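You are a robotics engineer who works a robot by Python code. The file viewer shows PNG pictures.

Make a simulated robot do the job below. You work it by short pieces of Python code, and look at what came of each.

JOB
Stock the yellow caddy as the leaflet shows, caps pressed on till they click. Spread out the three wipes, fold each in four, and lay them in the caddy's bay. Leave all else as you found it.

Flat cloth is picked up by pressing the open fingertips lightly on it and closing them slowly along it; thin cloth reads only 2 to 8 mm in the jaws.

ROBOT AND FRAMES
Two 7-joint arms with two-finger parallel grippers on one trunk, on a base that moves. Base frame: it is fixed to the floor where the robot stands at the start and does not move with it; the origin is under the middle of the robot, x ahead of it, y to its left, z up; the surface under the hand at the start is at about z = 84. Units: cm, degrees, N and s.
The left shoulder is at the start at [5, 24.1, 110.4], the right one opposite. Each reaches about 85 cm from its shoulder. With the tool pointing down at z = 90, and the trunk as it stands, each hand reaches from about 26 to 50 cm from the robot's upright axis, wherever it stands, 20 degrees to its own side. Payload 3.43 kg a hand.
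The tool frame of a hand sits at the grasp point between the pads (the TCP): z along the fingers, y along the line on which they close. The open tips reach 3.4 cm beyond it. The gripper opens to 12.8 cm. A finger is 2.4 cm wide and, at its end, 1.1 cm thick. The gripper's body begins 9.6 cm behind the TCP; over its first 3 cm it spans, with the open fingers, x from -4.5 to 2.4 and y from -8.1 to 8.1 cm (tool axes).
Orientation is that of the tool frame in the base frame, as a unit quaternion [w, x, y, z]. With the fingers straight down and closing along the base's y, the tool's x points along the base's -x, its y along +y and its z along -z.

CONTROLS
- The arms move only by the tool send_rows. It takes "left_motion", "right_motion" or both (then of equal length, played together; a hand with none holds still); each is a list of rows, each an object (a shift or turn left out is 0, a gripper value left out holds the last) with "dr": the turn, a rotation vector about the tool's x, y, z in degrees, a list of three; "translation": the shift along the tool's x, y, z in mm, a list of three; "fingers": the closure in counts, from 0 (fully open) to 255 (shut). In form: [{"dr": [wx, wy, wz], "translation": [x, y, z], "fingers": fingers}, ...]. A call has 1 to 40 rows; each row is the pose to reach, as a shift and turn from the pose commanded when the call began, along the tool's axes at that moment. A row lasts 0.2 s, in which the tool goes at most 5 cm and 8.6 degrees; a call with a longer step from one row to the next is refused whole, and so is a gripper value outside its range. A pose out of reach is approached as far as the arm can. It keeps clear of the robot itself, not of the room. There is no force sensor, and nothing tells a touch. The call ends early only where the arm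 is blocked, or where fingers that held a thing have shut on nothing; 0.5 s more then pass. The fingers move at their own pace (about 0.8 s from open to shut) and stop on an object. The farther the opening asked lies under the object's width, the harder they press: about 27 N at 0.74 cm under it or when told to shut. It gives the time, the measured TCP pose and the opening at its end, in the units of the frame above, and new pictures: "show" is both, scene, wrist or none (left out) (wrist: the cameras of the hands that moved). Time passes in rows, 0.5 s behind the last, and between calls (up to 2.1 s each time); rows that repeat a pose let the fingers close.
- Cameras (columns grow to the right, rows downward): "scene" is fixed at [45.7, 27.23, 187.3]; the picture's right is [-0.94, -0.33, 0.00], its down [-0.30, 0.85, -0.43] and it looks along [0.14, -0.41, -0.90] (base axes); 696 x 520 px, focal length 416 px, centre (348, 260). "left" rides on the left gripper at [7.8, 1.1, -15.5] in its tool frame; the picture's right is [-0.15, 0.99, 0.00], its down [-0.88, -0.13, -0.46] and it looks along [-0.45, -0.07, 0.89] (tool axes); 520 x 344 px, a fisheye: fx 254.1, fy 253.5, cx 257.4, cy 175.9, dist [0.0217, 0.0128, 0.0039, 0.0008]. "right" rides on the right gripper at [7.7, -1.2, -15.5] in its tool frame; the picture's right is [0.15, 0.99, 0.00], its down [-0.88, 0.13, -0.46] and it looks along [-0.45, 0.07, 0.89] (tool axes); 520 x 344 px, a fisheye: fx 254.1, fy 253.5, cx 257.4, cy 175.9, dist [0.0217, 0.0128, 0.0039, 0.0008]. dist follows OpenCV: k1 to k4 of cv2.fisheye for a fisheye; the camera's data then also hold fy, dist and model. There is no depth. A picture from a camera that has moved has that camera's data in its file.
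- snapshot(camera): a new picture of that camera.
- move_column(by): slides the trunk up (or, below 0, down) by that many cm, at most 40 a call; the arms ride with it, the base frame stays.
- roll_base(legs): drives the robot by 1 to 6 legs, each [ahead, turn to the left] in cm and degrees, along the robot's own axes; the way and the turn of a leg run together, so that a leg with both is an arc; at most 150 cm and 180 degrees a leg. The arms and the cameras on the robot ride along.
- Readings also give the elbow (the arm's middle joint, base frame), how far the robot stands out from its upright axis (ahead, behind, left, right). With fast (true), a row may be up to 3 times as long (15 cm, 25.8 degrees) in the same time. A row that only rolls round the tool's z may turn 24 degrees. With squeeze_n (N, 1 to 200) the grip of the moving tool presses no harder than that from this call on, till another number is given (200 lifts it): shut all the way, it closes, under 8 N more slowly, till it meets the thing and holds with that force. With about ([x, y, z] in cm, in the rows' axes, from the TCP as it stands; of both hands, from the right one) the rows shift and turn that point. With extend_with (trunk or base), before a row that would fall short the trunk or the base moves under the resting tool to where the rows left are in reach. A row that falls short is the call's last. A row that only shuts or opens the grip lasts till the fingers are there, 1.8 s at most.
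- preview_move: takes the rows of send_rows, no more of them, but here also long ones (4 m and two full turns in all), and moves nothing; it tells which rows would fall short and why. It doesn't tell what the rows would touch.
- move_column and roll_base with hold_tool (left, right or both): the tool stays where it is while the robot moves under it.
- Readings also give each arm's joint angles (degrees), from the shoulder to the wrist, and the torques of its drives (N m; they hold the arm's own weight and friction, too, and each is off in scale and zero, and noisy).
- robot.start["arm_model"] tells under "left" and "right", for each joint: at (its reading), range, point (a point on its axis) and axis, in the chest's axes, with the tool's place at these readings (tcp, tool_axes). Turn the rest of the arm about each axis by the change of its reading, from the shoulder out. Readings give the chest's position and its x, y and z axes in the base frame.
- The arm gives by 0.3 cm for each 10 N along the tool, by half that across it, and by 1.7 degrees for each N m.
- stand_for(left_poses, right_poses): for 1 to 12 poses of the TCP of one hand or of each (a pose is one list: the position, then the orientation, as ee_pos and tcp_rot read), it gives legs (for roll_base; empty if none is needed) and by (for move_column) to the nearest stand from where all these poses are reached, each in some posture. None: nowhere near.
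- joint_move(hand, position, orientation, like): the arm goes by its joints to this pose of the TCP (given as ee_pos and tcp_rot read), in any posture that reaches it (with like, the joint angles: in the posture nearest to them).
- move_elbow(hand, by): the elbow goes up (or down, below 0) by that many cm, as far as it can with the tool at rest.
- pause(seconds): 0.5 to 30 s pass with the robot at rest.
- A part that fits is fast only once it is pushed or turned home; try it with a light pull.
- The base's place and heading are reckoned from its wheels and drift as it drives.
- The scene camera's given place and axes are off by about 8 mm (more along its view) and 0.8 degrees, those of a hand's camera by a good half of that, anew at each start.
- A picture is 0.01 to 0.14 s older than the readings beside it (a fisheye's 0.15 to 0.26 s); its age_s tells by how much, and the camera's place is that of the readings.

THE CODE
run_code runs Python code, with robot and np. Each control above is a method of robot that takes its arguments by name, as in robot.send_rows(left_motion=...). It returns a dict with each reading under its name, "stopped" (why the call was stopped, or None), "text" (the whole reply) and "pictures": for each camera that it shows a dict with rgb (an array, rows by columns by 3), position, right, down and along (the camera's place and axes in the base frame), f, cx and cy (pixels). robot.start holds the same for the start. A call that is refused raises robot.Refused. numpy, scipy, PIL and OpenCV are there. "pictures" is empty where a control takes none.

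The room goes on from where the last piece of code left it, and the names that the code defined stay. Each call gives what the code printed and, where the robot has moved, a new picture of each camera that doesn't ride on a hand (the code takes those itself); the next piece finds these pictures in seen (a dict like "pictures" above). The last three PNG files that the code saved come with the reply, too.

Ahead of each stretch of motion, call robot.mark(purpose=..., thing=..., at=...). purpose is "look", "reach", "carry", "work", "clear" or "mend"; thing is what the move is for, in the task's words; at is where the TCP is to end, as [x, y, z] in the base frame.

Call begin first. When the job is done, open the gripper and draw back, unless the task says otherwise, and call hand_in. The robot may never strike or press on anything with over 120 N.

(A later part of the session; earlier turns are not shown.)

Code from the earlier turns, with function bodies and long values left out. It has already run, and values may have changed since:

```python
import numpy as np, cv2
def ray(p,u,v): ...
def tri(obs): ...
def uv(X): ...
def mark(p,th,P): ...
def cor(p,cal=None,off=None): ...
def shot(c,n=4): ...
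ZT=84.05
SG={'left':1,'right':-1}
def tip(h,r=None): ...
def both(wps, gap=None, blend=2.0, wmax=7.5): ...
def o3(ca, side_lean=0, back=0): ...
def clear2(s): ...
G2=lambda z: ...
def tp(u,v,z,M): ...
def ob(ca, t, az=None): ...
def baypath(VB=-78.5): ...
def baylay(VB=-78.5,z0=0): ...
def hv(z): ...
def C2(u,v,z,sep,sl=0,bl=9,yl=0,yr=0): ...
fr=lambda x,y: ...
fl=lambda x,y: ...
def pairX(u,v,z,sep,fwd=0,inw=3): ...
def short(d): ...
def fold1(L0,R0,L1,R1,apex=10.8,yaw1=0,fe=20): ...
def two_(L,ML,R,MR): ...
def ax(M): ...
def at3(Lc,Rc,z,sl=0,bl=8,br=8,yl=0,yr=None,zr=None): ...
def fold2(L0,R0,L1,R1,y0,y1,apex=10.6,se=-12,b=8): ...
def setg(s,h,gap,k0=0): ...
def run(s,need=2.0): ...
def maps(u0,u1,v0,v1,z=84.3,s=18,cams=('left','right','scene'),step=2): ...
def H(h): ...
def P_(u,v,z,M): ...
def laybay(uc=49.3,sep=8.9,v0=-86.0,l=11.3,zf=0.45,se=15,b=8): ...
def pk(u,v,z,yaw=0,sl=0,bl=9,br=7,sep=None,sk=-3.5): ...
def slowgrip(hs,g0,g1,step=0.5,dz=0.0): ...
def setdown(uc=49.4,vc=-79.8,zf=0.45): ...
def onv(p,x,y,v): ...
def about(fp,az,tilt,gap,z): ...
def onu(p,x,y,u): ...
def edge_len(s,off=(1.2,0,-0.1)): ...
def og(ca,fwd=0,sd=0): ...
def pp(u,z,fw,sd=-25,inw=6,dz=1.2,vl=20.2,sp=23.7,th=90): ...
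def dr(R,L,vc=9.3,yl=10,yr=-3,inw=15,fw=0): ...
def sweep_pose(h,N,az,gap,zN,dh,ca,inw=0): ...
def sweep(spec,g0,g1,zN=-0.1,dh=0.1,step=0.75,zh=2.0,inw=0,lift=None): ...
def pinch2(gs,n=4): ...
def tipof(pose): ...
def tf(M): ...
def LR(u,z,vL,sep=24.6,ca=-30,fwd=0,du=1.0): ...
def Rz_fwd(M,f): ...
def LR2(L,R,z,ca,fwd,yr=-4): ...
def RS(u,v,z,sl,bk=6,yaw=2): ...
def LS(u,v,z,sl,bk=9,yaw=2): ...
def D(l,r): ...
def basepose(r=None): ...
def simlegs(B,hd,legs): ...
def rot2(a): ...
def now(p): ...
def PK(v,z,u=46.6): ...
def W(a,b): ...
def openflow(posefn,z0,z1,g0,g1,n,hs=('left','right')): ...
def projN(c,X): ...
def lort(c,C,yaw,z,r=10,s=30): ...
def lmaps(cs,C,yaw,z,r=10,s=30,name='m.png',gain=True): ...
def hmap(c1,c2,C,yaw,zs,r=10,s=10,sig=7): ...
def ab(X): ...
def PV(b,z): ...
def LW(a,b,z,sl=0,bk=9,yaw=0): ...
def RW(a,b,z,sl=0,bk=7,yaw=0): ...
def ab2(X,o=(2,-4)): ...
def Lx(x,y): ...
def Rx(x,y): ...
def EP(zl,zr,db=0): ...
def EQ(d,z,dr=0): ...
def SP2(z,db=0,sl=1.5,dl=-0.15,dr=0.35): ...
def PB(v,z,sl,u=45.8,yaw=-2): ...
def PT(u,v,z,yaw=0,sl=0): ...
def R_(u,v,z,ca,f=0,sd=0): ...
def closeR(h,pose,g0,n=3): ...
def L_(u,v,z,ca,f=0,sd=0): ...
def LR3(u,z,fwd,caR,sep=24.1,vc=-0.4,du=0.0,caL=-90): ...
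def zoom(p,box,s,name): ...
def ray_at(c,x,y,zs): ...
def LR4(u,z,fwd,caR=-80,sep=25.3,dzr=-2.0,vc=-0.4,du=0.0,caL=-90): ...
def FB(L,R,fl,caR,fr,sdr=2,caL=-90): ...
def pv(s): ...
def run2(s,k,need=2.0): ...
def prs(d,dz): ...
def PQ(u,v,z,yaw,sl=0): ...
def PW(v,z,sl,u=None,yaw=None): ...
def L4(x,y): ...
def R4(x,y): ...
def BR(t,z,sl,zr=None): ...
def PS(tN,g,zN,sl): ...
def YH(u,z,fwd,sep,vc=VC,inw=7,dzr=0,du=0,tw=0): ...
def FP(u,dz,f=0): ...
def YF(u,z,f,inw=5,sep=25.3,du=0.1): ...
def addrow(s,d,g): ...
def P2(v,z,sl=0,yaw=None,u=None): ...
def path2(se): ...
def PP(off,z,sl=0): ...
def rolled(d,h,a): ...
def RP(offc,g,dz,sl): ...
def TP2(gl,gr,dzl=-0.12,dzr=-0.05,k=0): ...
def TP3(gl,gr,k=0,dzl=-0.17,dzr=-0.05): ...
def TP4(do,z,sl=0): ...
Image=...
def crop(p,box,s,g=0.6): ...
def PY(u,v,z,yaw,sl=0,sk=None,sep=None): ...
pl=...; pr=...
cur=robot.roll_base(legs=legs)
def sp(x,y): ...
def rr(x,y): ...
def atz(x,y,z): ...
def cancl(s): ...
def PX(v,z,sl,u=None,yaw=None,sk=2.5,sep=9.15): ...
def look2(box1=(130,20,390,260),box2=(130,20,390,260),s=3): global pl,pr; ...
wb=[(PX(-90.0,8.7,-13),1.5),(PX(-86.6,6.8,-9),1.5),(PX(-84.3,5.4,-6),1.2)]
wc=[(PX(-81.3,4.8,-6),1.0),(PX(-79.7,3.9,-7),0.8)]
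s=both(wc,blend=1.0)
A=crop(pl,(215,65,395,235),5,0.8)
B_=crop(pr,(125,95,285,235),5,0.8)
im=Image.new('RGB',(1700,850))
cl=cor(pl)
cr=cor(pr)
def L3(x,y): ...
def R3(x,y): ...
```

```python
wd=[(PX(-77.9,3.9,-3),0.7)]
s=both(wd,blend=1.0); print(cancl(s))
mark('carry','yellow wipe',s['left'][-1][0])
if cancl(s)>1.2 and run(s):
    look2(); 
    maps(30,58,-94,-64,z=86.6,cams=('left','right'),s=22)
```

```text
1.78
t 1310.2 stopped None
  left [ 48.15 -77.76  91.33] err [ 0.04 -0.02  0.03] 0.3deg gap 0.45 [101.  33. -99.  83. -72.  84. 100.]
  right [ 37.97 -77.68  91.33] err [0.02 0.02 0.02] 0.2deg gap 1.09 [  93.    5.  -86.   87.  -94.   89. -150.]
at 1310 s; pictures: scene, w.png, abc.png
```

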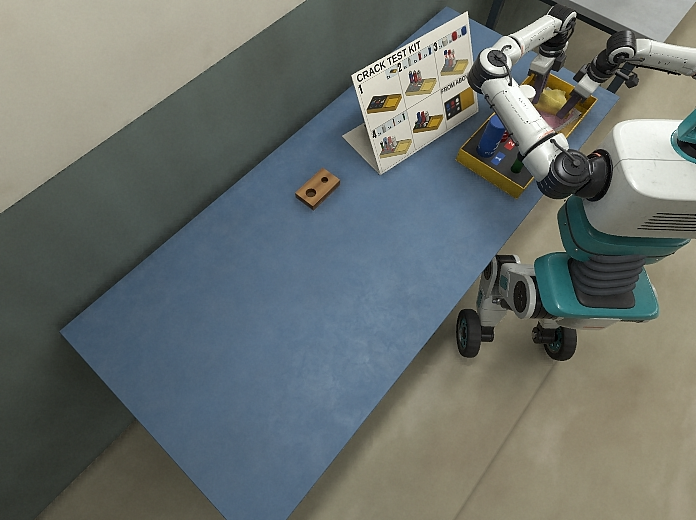

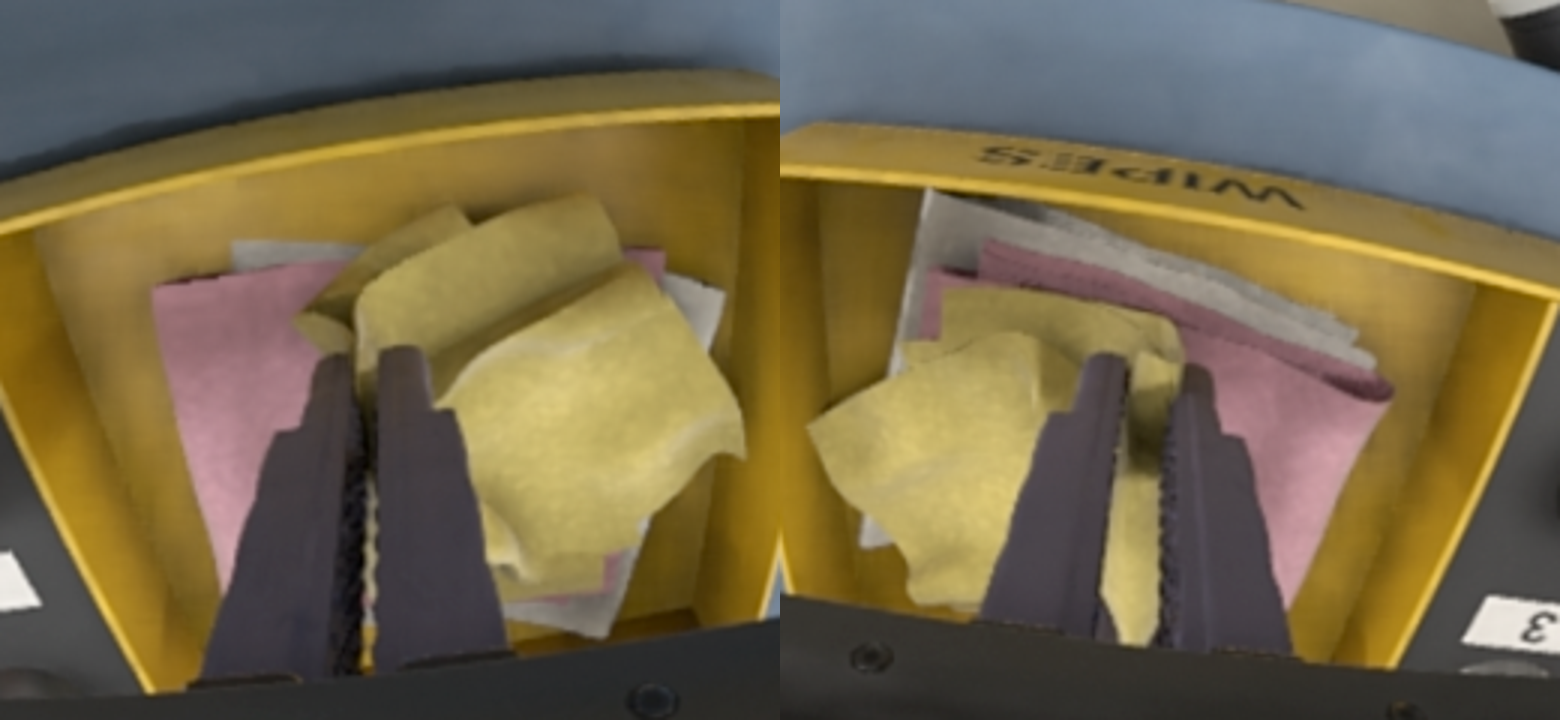

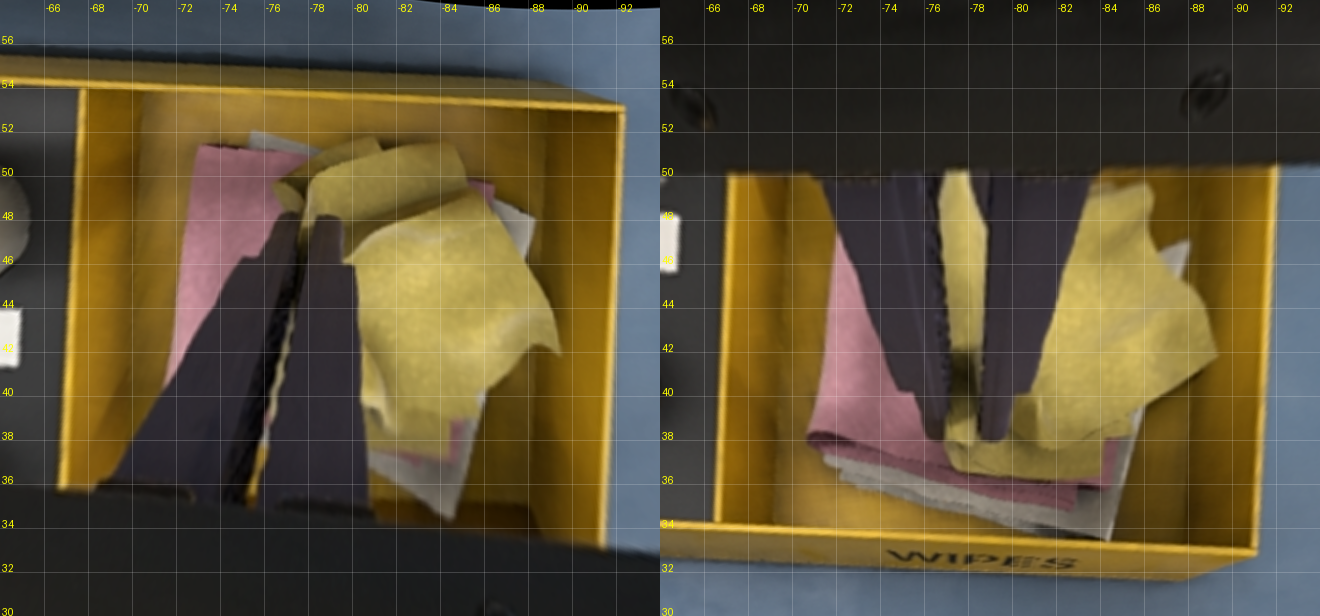

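```python
s={'left':[],'right':[]}
for g,v,z,sl in ((1.5,-77.8,3.6,-2.5),(2.2,-77.6,3.5,-1),(3.0,-77.1,3.6,1.5),(3.7,-76.6,4.1,4),(4.2,-76.1,5.0,6),(4.2,-75.7,6.4,7.5),(4.2,-75.6,8.0,8),(4.2,-76,9.5,8)):
    addrow(s,PX(v,z,sl),g)
print(cancl(s),clear2(s).min())
mark('clear','yellow wipe',s['left'][-1][0])
if cancl(s)>1.2 and run(s):
    look2(); 
    maps(30,58,-94,-64,z=86.8,cams=('left','right'),s=22)
```

```text
1.79 3.6
t 1312.3 stopped None
  left [ 48.14 -76.46  96.89] err [0.04 0.03 0.02] 0.2deg gap 4.26 [106.  26. -98.  72. -66. 100.  98.]
  right [ 37.93 -76.42  96.88] err [-0.02  0.03 -0.01] 0.2deg gap 4.26 [  95.    6.  -78.   81.  -83.   92. -154.]
at 1312 s; pictures: scene, w.png, abc.png
```

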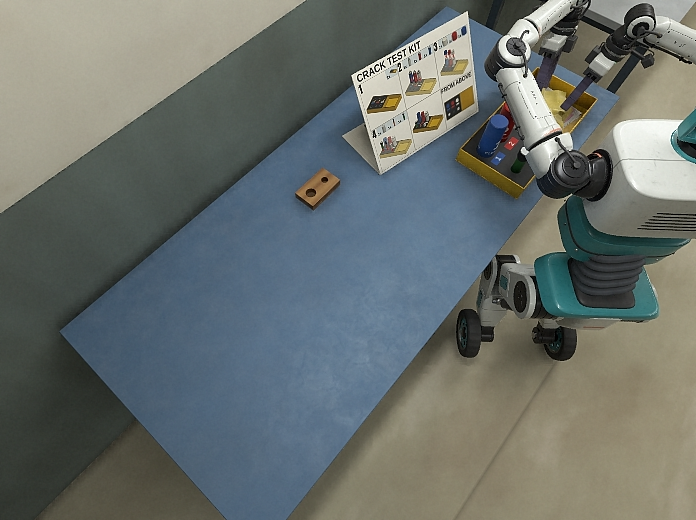

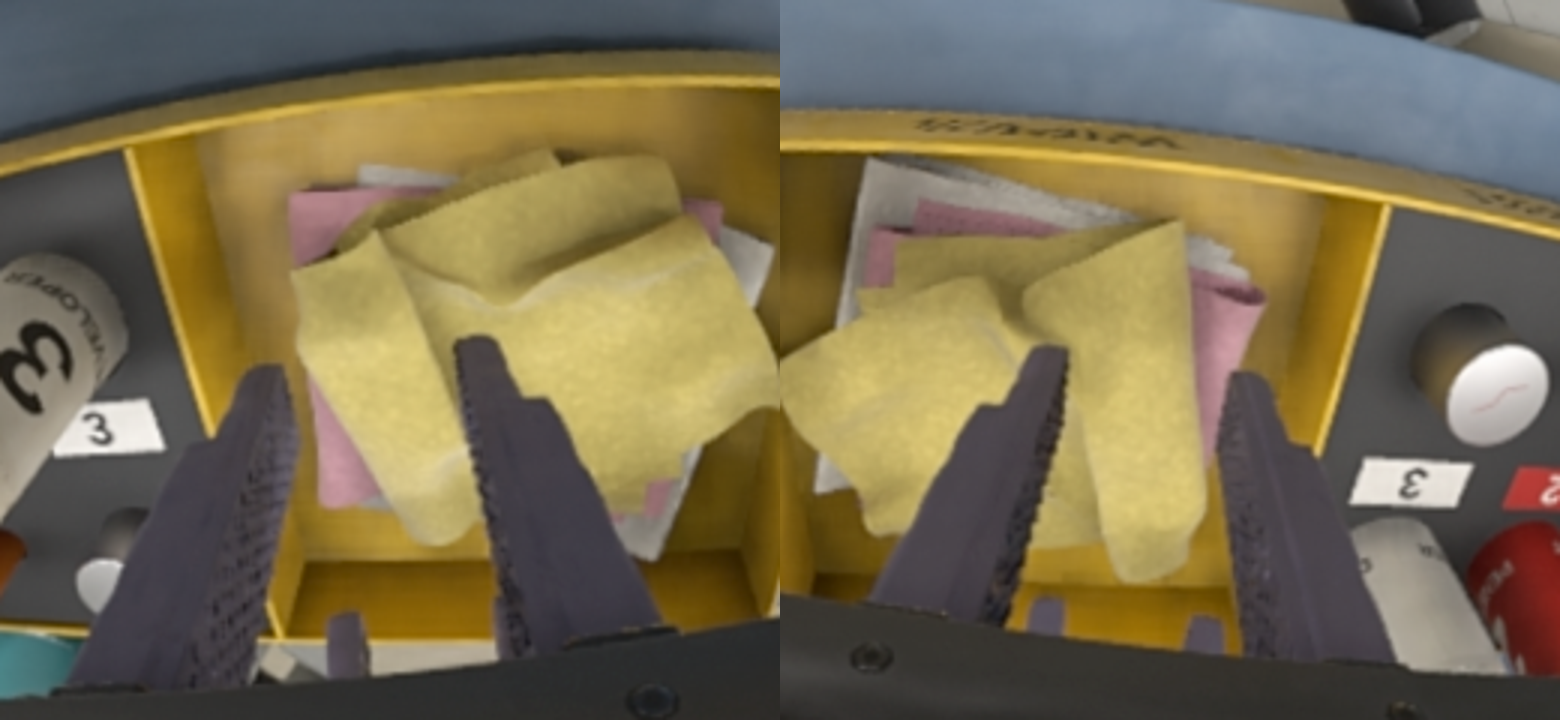

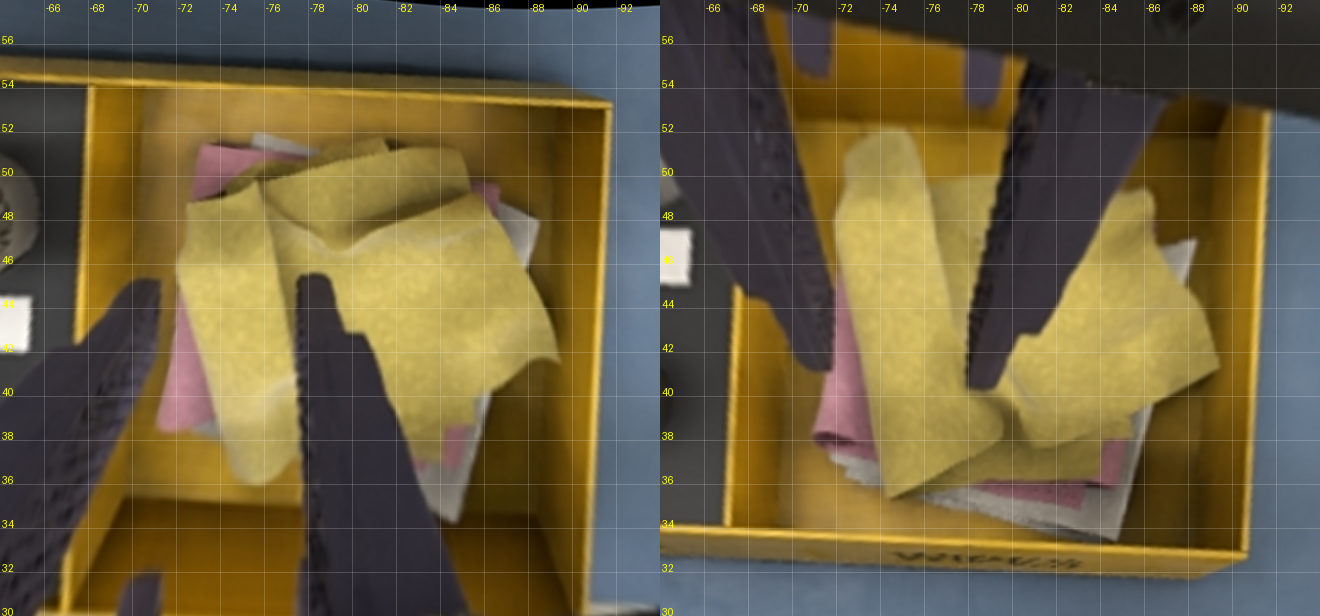

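```python
pl=shot('left',8);pr=shot('right',8)
def enh(p,box,s):
    a=p['rgb'][box[1]:box[3],box[0]:box[2]].astype(float); g=a[...,0]*0.5+a[...,1]*0.5
    lo,hi=np.percentile(g,22),np.percentile(g,99.7)
    a=np.clip((a-lo*0.8)/(hi-lo*0.8)*255,0,255).astype('uint8')
    return Image.fromarray(a).resize((a.shape[1]*s,a.shape[0]*s),Image.BICUBIC)
enh(pl,(215,55,405,215),7).save('a.png'); enh(pr,(115,60,305,225),7).save('b.png')
ps=shot('scene',8); crop(ps,(520,65,600,135),12,0.9).save('s.png')
```

```text
at 1312 s; pictures: a.png, b.png, s.png
```

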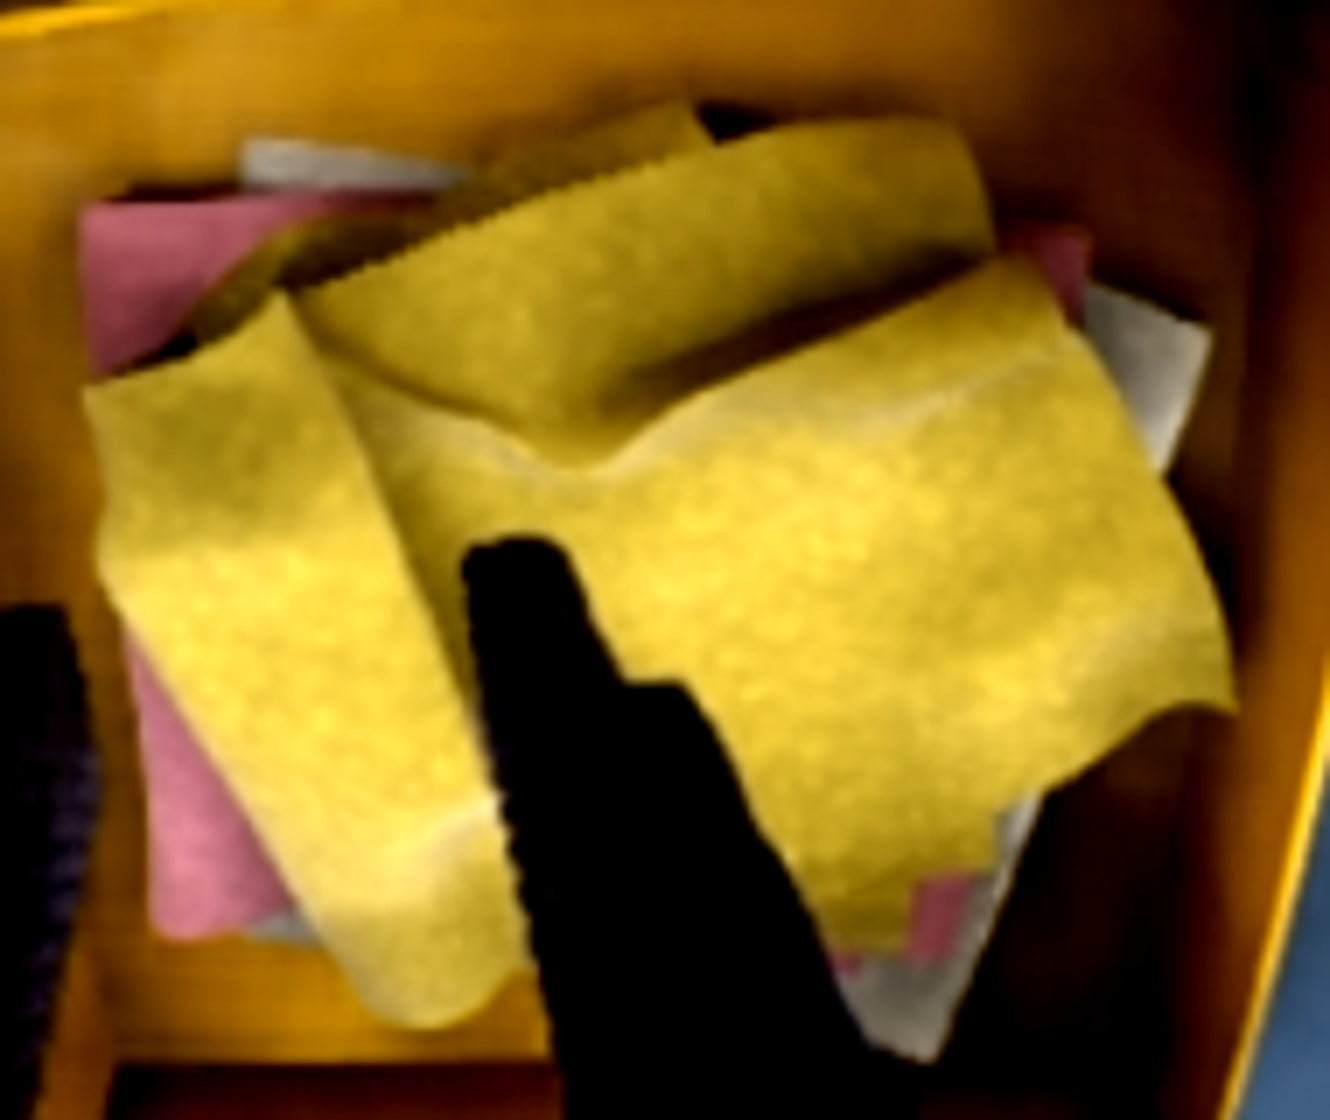

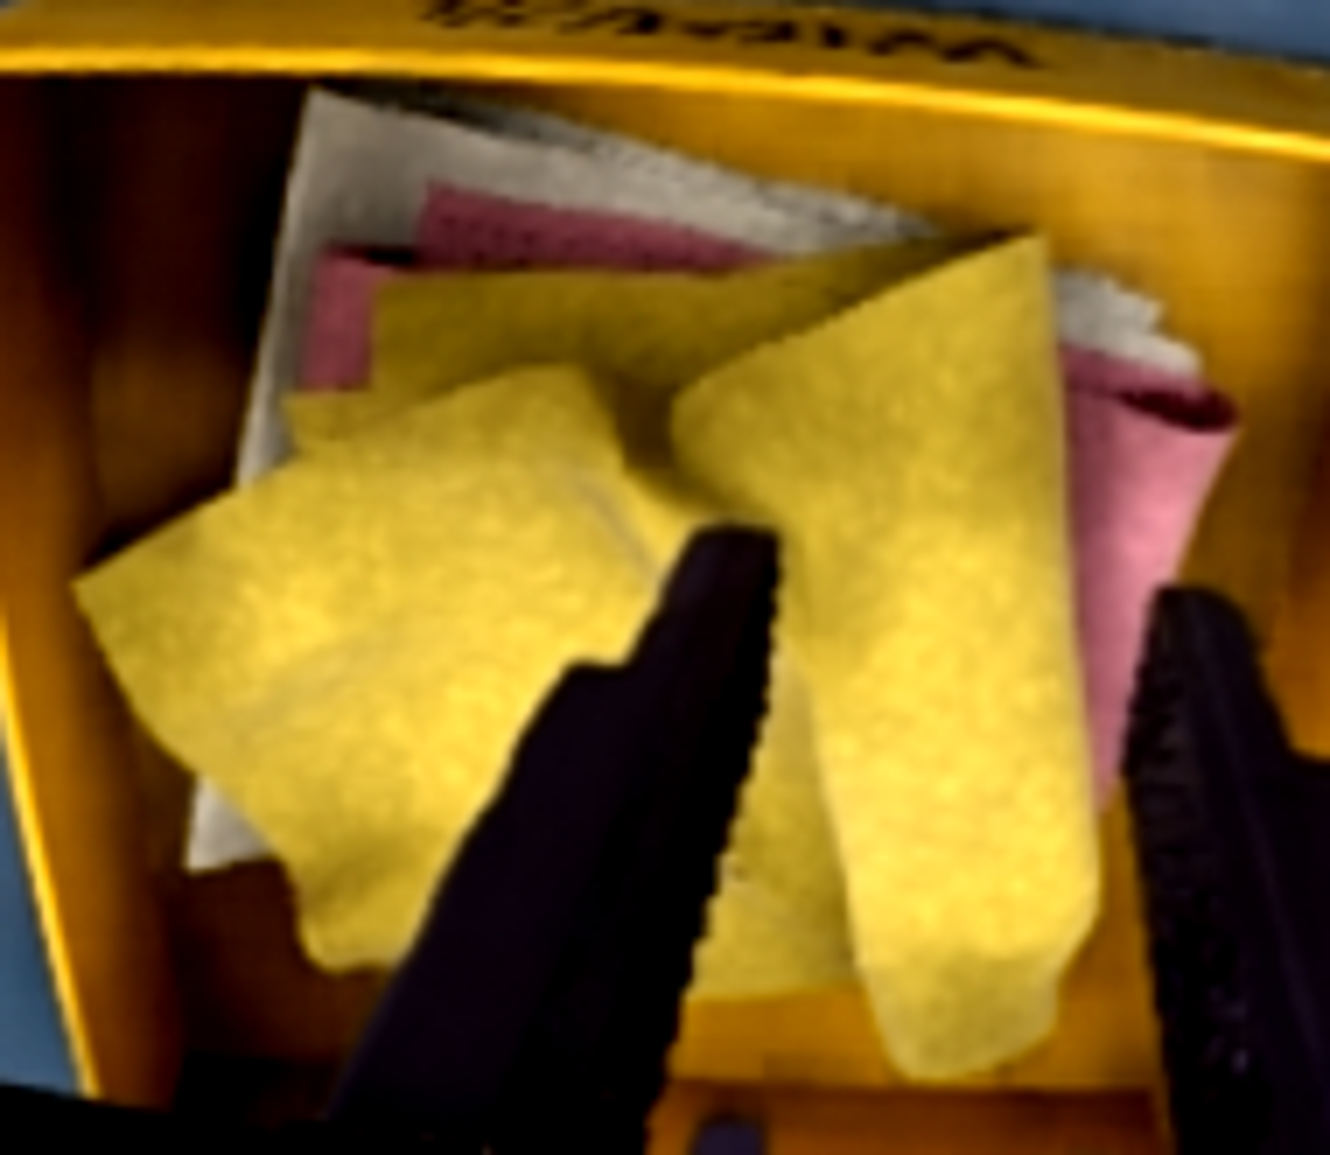

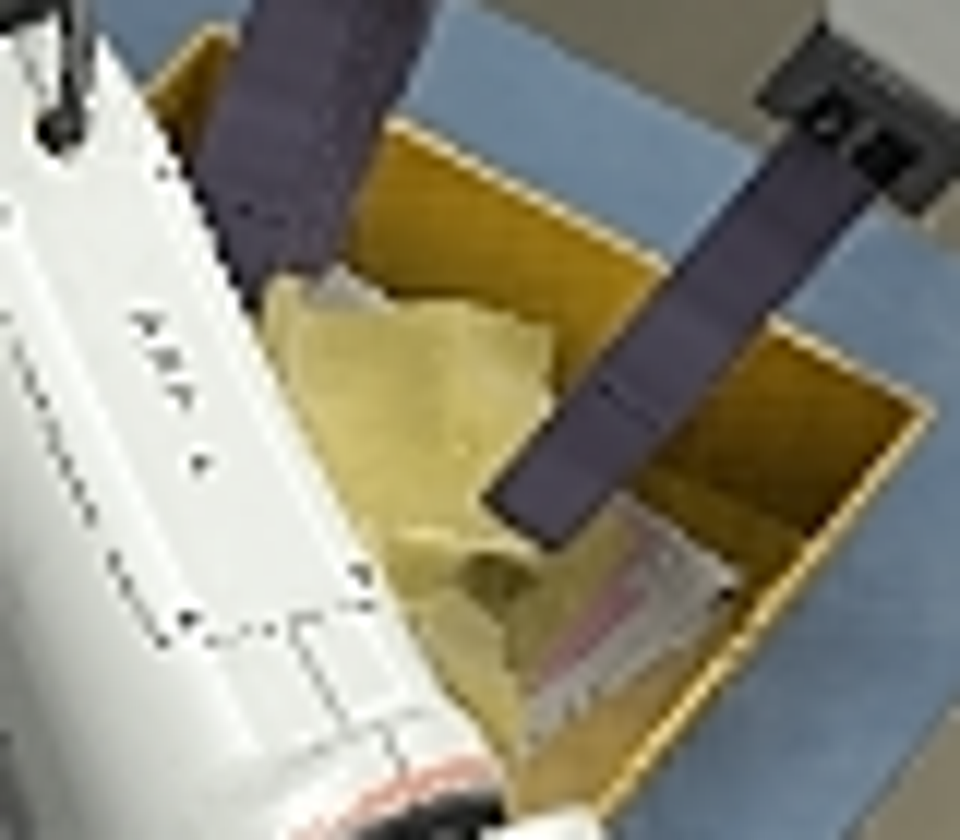

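```python
pl0,pr0=pl,pr
def PL(Lc,zl,Rc,zr,yl=0,yr=0,sl=0,bl=9,br=8,slr=None):
    return two_((Lc[0],Lc[1],zl),o3(yl,sl,bl),(Rc[0],Rc[1],zr),o3(180+yr,sl if slr is None else slr,br))
s=both([(PL((49.0,-80.6),8.0,(39.0,-80.8),8.0,4,4,2),1.5)],blend=1)
print(cancl(s),clear2(s).min())
mark('mend','yellow wipe',s['right'][-1][0])
if run(s):
    pl=shot('left',8);pr=shot('right',8)
    enh(pl,(165,55,355,235),6).save('a.png'); enh(pr,(165,60,355,240),6).save('b.png')
    ps=shot('scene',8); crop(ps,(520,65,600,135),12,0.9).save('s.png')
```

```text
5.72 3.7
t 1313.6 stopped None
  left [ 49.62 -80.63  95.41] err [0.09 0.05 0.  ] 0.2deg gap 4.26 [104.  24. -99.  66. -68.  93. 100.]
  right [ 38.51 -80.94  95.42] err [-0.02  0.01  0.01] 0.3deg gap 4.26 [  95.    7.  -81.   78.  -87.   92. -166.]
at 1314 s; pictures: scene, a.png, b.png, s.png
```

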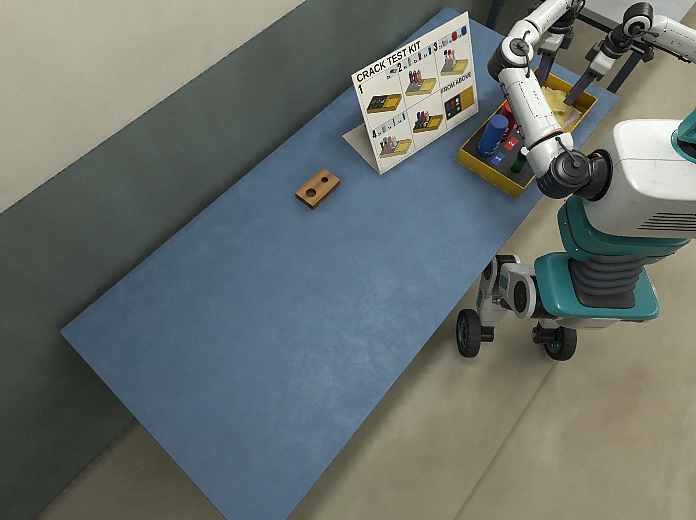

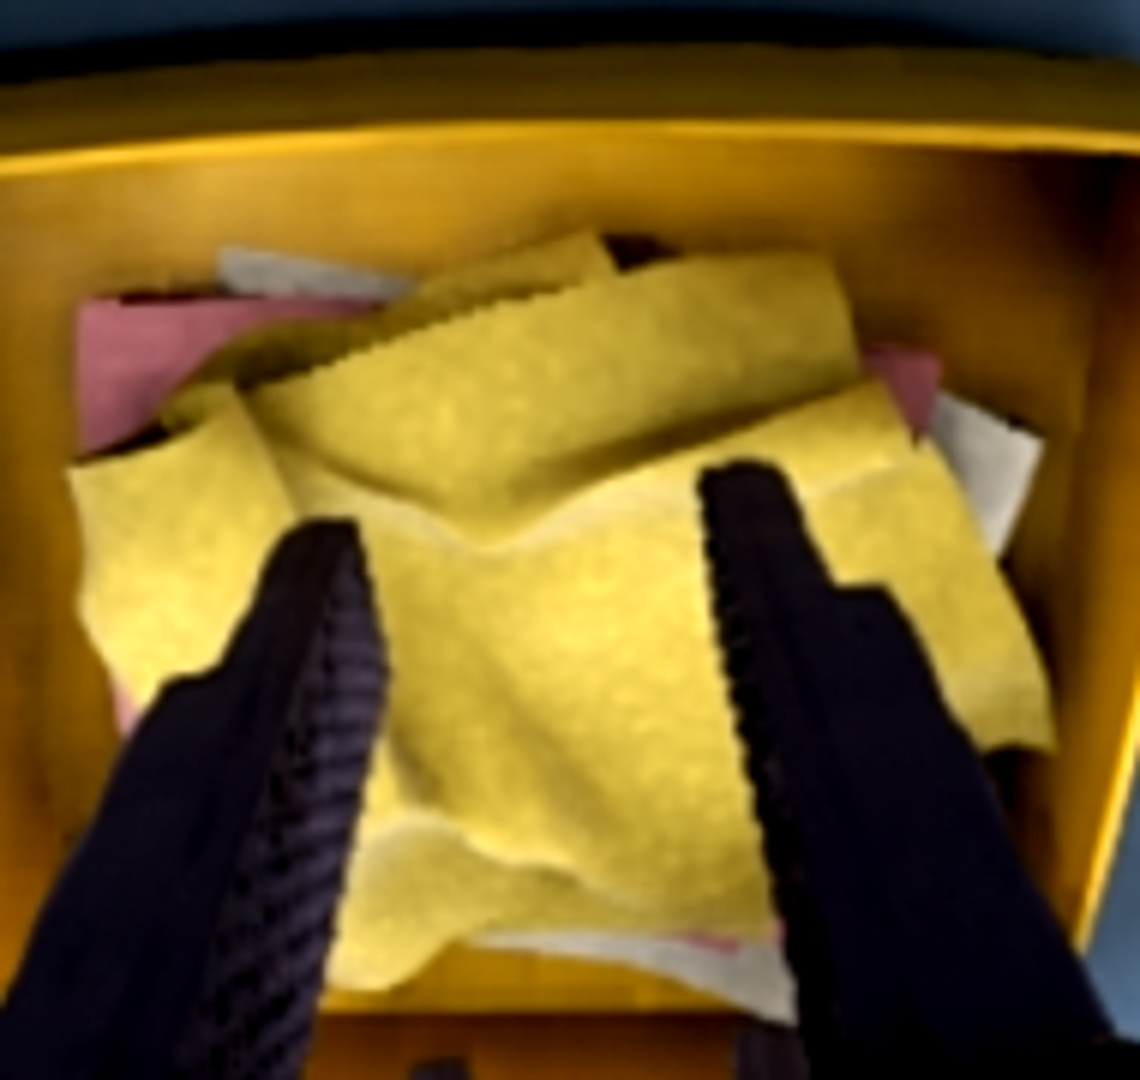

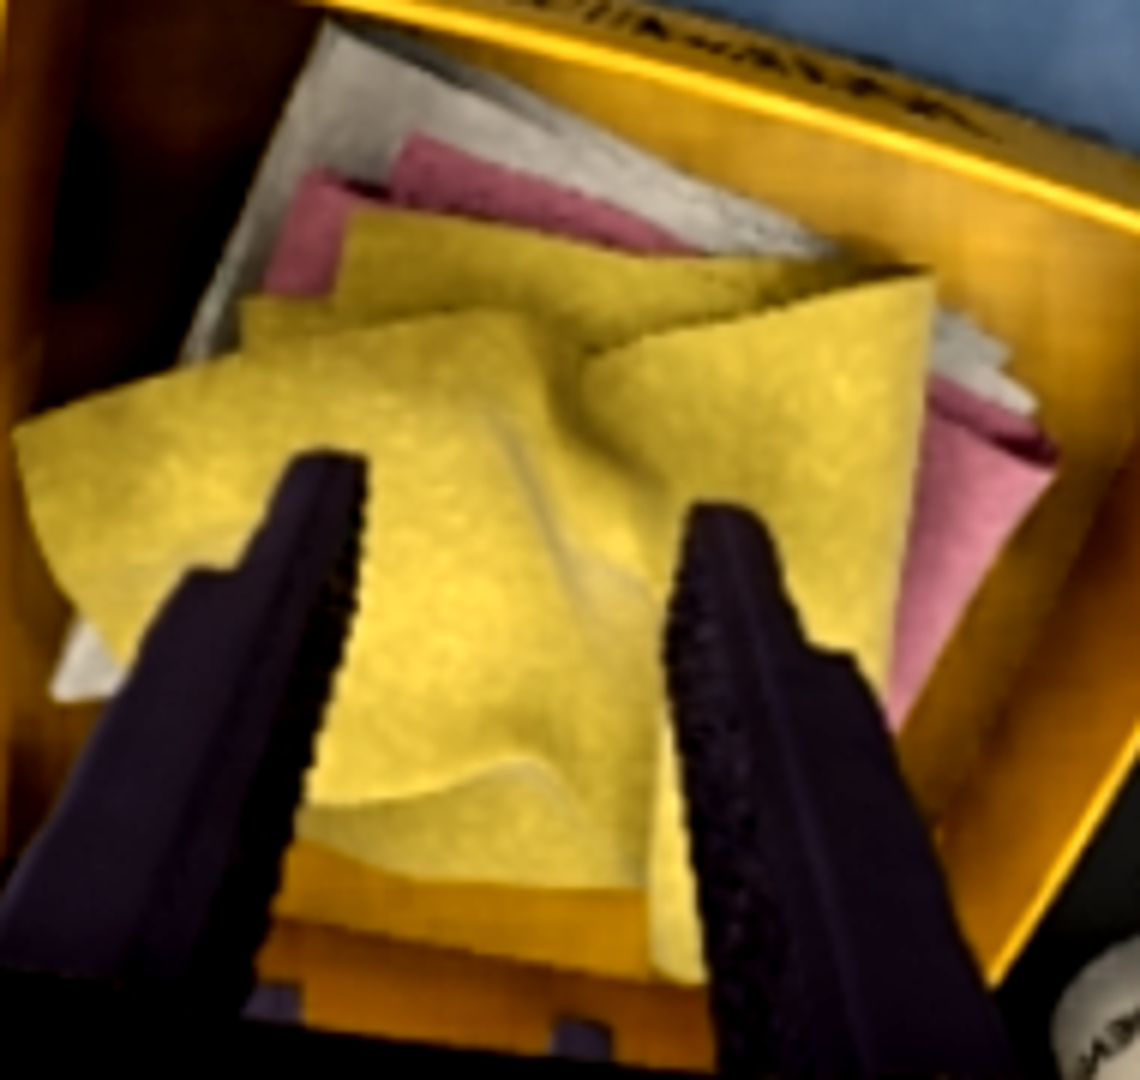

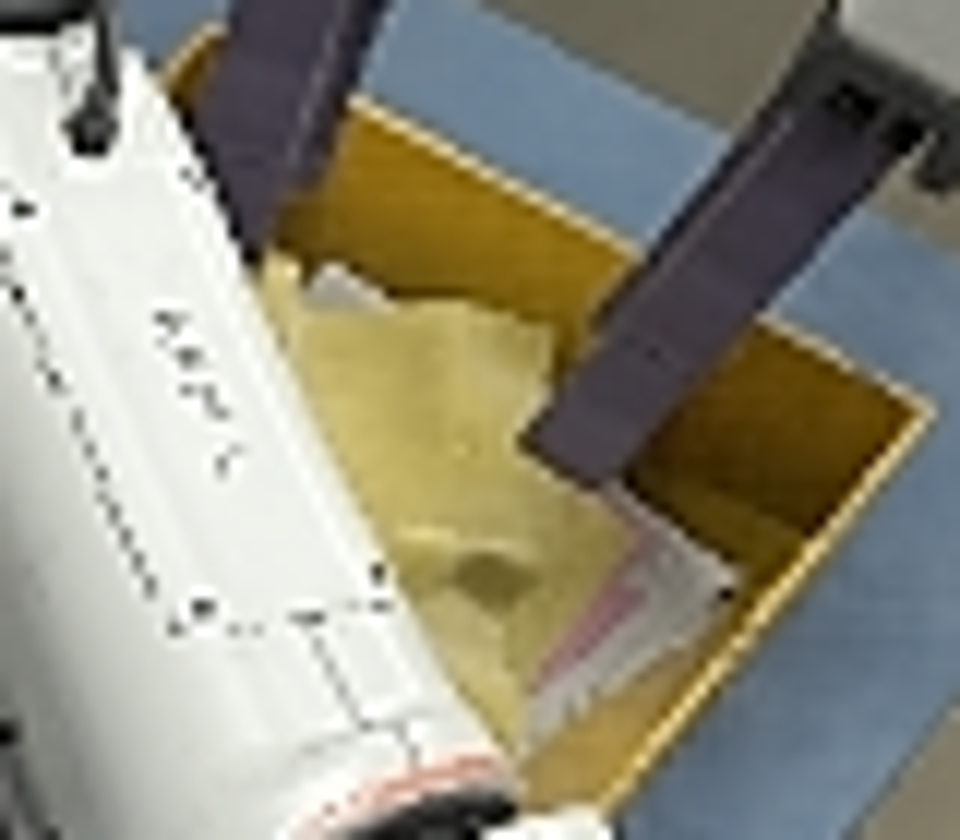

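```python
cl,cr,cl0,cr0=cor(pl),cor(pr),cor(pl0),cor(pr0)
La=lambda x,y:(cl,165+x/6-0.42,55+y/6-0.42); Ra=lambda x,y:(cr,165+x/6-0.42,60+y/6-0.42)
Lb=lambda x,y:(cl0,215+x/7-0.43,55+y/7-0.43); Rb=lambda x,y:(cr0,115+x/7-0.43,60+y/7-0.43)
F=dict(corner=[La(1055,750),Ra(14,432),Lb(1237,712),Rb(75,585)],
 archtop=[Ra(515,312),Rb(572,366)], archtopL=[Ra(515,312),La(620,895)], archmid=[Ra(492,412),Rb(575,470)],archmidL=[Ra(492,412),La(555,868)],
 kink=[La(485,545),Ra(525,762),Lb(575,470)],
 spineNear=[Ra(585,372),Rb(675,405)], foldNear=[Ra(932,272),Rb(1040,237)],foldNearL=[Ra(932,272),La(365,985),Lb(425,1025)],
 spineFar=[La(235,390),Lb(283,292)],foldFar=[La(70,468),Lb(85,385)],
 ridgeEnd=[La(880,380),Lb(1005,258)],topFar=[La(828,255),Lb(955,122)],botFar=[La(595,232),Lb(690,100)],
 c3=[Ra(352,210),Rb(375,285),Lb(910,945)],c2=[Ra(243,298),Rb(285,397),Lb(995,870)],pinkFar=[La(80,300),Lb(82,205)],pinkFar2=[La(938,357),Lb(1088,235)])
for k,o in F.items():
    X,e=tri(o); print(k,np.round(uv(X)-[0,0,ZT],1),e)
```

```text
corner [ 41.5 -89.6   2.5] [0.23, 0.1, 0.14, 0.09]
archtop [ 37.9 -81.2   2. ] [0.07, 0.07]
archtopL [ 37.8 -81.3   1.9] [0.1, 0.1]
archmid [ 39.8 -81.2   1.7] [0.0, 0.0]
archmidL [ 39.4 -80.7   2.7] [0.54, 0.54]
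kink [ 46.6 -79.3   2.7] [0.19, 0.17, 0.08]
spineNear [ 39.1 -79.6   0.8] [0.03, 0.03]
foldNear [ 35.9 -74.    0.8] [0.09, 0.09]
foldNearL [ 35.4 -75.2   2.1] [0.71, 0.5, 0.22]
spineFar [ 49.2 -75.4   1.2] [0.0, 0.0]
foldFar [ 48.5 -72.4   2.2] [0.06, 0.06]
ridgeEnd [ 47.5 -86.6  -1.6] [0.16, 0.16]
topFar [ 49.8 -85.8  -2.1] [0.0, 0.0]
botFar [ 50.8 -81.6  -1. ] [0.01, 0.01]
c3 [ 36.6 -84.2   2.1] [0.07, 0.09, 0.12]
c2 [ 38.3 -85.7   2.3] [0.03, 0.08, 0.05]
pinkFar [ 50.3 -72.   -1.3] [0.05, 0.05]
pinkFar2 [ 48.1 -87.8  -1.2] [0.01, 0.01]
at 1314 s; pictures: none, as the robot has not moved
```

```python
cs=cor(ps)
Sa=lambda x,y:(520+x/12-0.46,65+y/12-0.46)
def sray(x,y):
    o,d=ray(cs,*Sa(x,y)); o=np.array(o);d=np.array(d)
    a=uv(o);b=uv(o+d*100); d=(b-a)/np.linalg.norm(b-a); return a-[0,0,ZT],d
def hit(x,y,z): o,d=sray(x,y); return o+d*(z-o[2])/d[2]
ref=[((930,405),(32.0,-89.5,5.3)),((555,325),(41.5,-89.6,2.5)),((212,30),(53.5,-90.5,5.3)),((740,578),(33.9,-84.6,1.3))]
offs=[]
for (x,y),Pp in ref:
    h=hit(x,y,Pp[2]); offs.append(np.array(Pp)-h); print(np.round(h,1),np.round(offs[-1],2))
so=np.mean(offs[:3],0)
def rayT(o):
    a,d=ray(*o); a=np.array(a);d=np.array(d); p=uv(a);q=uv(a+d*20); return p-[0,0,ZT],(q-p)/np.linalg.norm(q-p)
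def tri2(rs):
    A=np.zeros((3,3));b=np.zeros(3)
    for o,d in rs: Pm=np.eye(3)-np.outer(d,d);A+=Pm;b+=Pm@o
    X=np.linalg.solve(A,b); return np.round(X,1),[round(float(np.linalg.norm((np.eye(3)-np.outer(d,d))@(X-o))),2) for o,d in rs]
def S2(x,y): o,d=sray(x,y); return o+so,d
for nm,sxy,r in (('arch near',(542,575),Ra(520,313)),('arch rim',(505,550),Ra(548,395)),('arch rim2',(465,555),Ra(590,450)),('hollow left',(452,578),Ra(650,495)),('spine corner',(505,608),Ra(590,362)),('crest',(450,535),Ra(520,470)),('crest2',(400,535),Ra(585,600)),('foldnear',(520,760),Ra(932,272)),('ridgeEnd',(280,255),La(880,380))):
    print(nm,tri2([S2(*sxy),rayT(r)]))
```

```text
[ 38.6 -89.1   5.3] [-6.61 -0.42  0.  ]
[ 48.  -88.7   2.5] [-6.49 -0.94  0.  ]
[ 60.1 -88.7   5.3] [-6.65 -1.76  0.  ]
[ 39.8 -85.1   1.3] [-5.94  0.53  0.  ]
arch near (array([ 37.3, -81.1,   2.7]), [0.17, 0.17])
arch rim (array([ 38.4, -80.4,   3.4]), [0.15, 0.15])
arch rim2 (array([ 39.2, -79.5,   3.4]), [0.2, 0.2])
hollow left (array([ 39.3, -78.4,   3.8]), [0.51, 0.51])
spine corner (array([ 37.8, -79.7,   2.5]), [0.41, 0.41])
crest (array([ 40. , -80.5,   3. ]), [0.27, 0.27])
crest2 (array([ 41.2, -78.9,   3.9]), [0.71, 0.71])
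foldnear (array([ 34.8, -74.7,   2.9]), [0.38, 0.38])
ridgeEnd (array([ 48.8, -86.3,   2.6]), [0.55, 0.55])
at 1314 s; pictures: none, as the robot has not moved
```

```python
def zc(zl,b): return zl+1.2*np.sin(np.radians(b))
def Q(zl,Rc,zr,br,Lc=(50.2,-83.5),bl=14): return PL(Lc,zc(zl,bl),Rc,zc(zr,br),4,0,0,bl,br)
s=both([(Q(5.0,(43.6,-84.2),5.4,15),1.3),(Q(2.4,(44.7,-84.4),3.4,16),1.0),(Q(0.62,(44.7,-84.4),2.4,16),0.6)],blend=1)
for h in SG: s[h]=[(r[0],r[1],255) for r in s[h]]
print(len(s['left']),cancl(s),clear2(s).min())
mark('mend','yellow wipe',s['right'][-1][0])
if run(s):
    print(tip('left'),tip('right'))
    look2()
```

```text
11 7.38 3.3
t 1316.2 stopped None
  left [ 51.07 -83.5   88.26] err [ 0.05 -0.05  0.  ] 0.1deg gap 0.0 [ 95.  21. -99.  55. -68.  87.  90.]
  right [ 43.79 -84.36  90.01] err [ 0.03  0.04 -0.04] 0.1deg gap 0.0 [  89.    4.  -84.   70.  -96.   80. -168.]
[ 50.25 -83.55  84.96] [ 44.72 -84.36  86.74]
at 1316 s; pictures: scene, w.png
```

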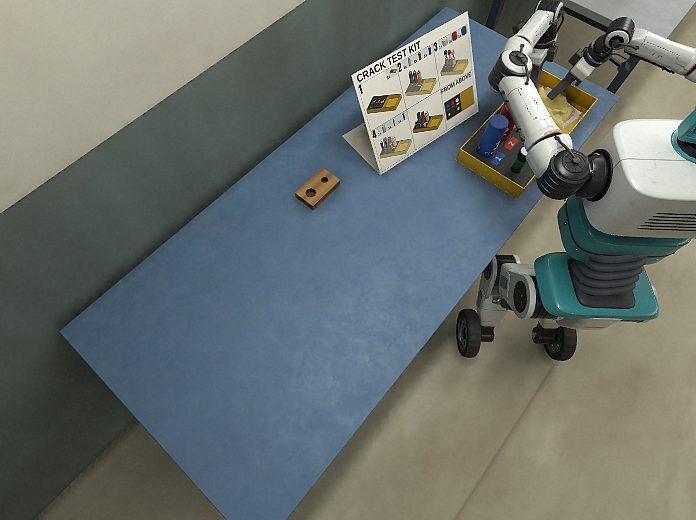

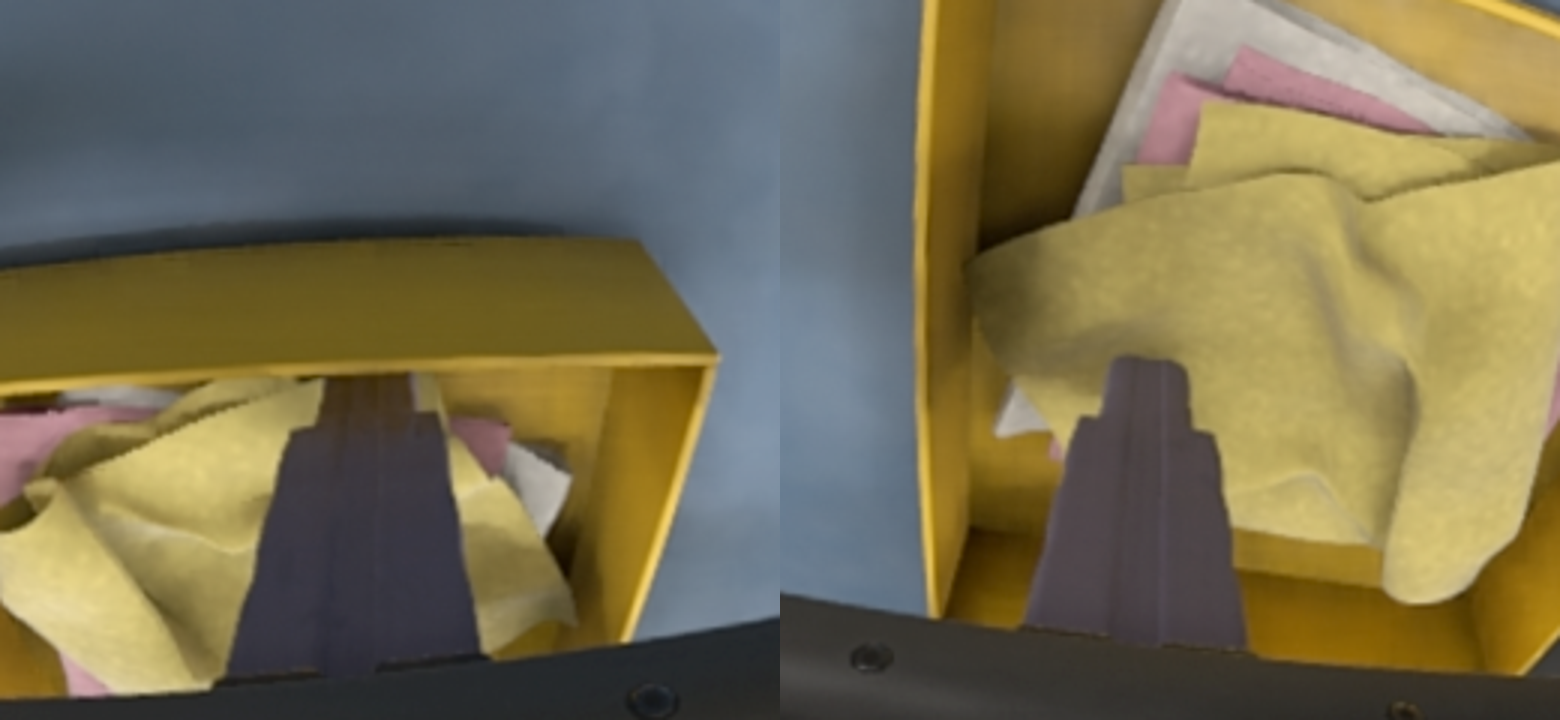

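```python
s=both([(Q(0.36,(44.7,-84.4),1.38,16),0.5)],blend=1)
for h in SG: s[h]=[(r[0],r[1],255) for r in s[h]]
mark('mend','yellow wipe',s['right'][-1][0])
if run(s):
    print(tip('left'),tip('right')); print(cur['left_joint torques'],cur['right_joint torques'])
    look2()
```

```text
t 1317.1 stopped None
  left [ 51.06 -83.5   88.17] err [ 0.04 -0.06  0.17] 0.1deg gap 0.0 [ 95.  21. -99.  54. -68.  86.  90.]
  right [ 43.74 -84.37  89.08] err [-0.02  0.03  0.05] 0.1deg gap 0.0 [  88.    5.  -85.   70.  -96.   79. -168.]
[ 50.24 -83.56  84.87] [ 44.67 -84.37  85.81]
[14.53, -1.68, 5.6, -0.61, 0.16, 0.01, -0.01] [14.66, -0.65, 6.18, -0.01, -0.03, -0.38, -0.02]
at 1317 s; pictures: scene, w.png
```

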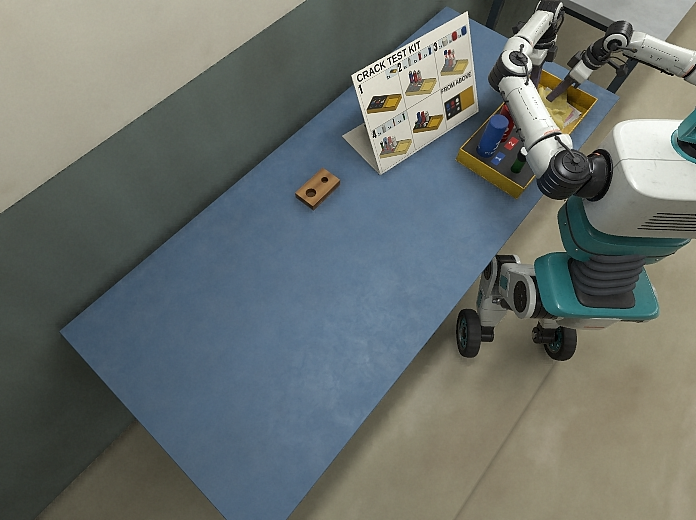

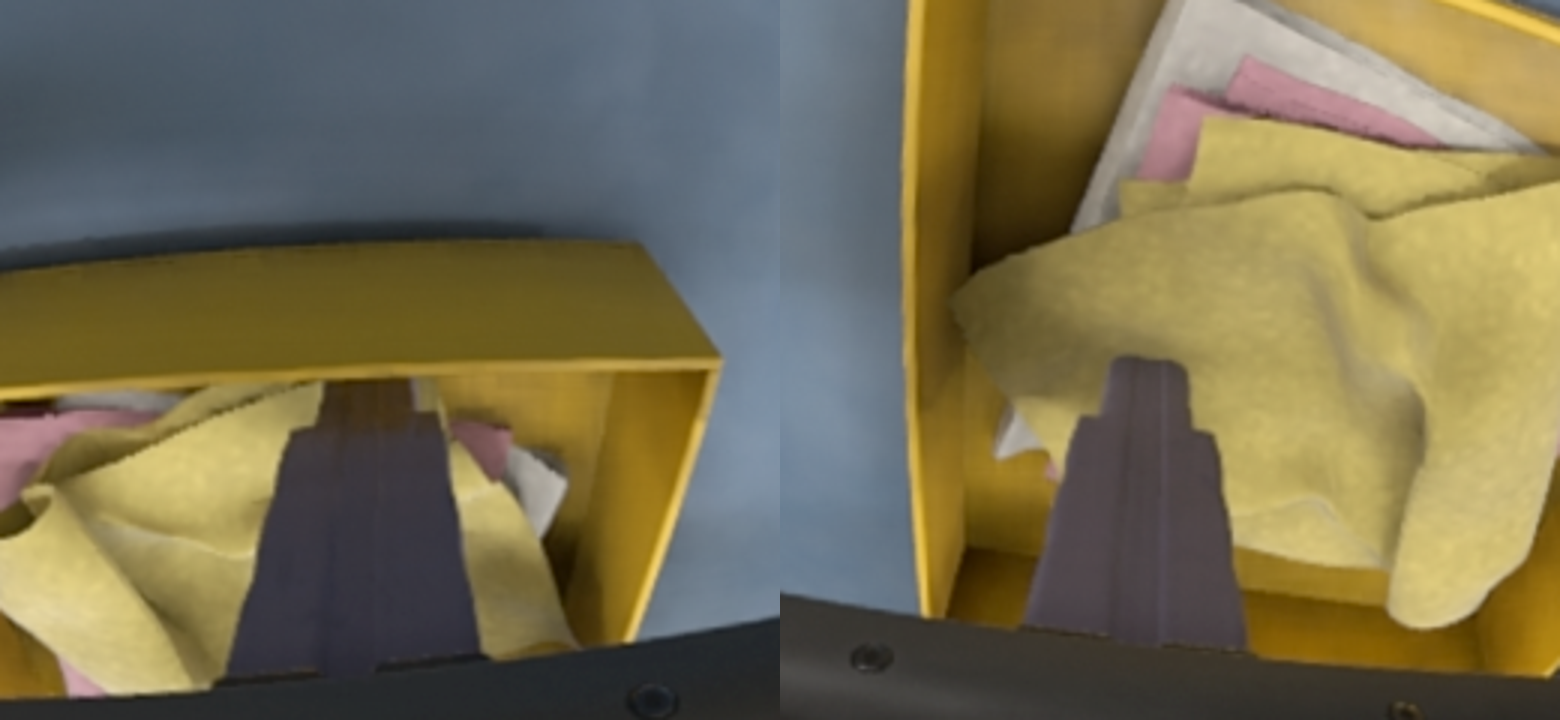

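```python
s=both([(Q(0.33,(41.7,-83.6),1.42,14),0.6)],blend=1)
for h in SG: s[h]=[(r[0],r[1],255) for r in s[h]]
mark('mend','yellow wipe',s['right'][-1][0])
if run(s):
    look2(); ps=shot('scene',6); crop(ps,(520,65,600,135),12,0.9).save('s.png')
```

```text
t 1318.6 stopped None
  left [ 51.06 -83.5   88.17] err [ 0.04 -0.06  0.2 ] 0.1deg gap 0.0 [ 95.  20. -99.  54. -68.  86.  90.]
  right [ 40.89 -83.56  89.1 ] err [0.02 0.04 0.04] 0.3deg gap 0.0 [  89.    9.  -85.   78.  -96.   80. -164.]
at 1319 s; pictures: scene, w.png, s.png
```

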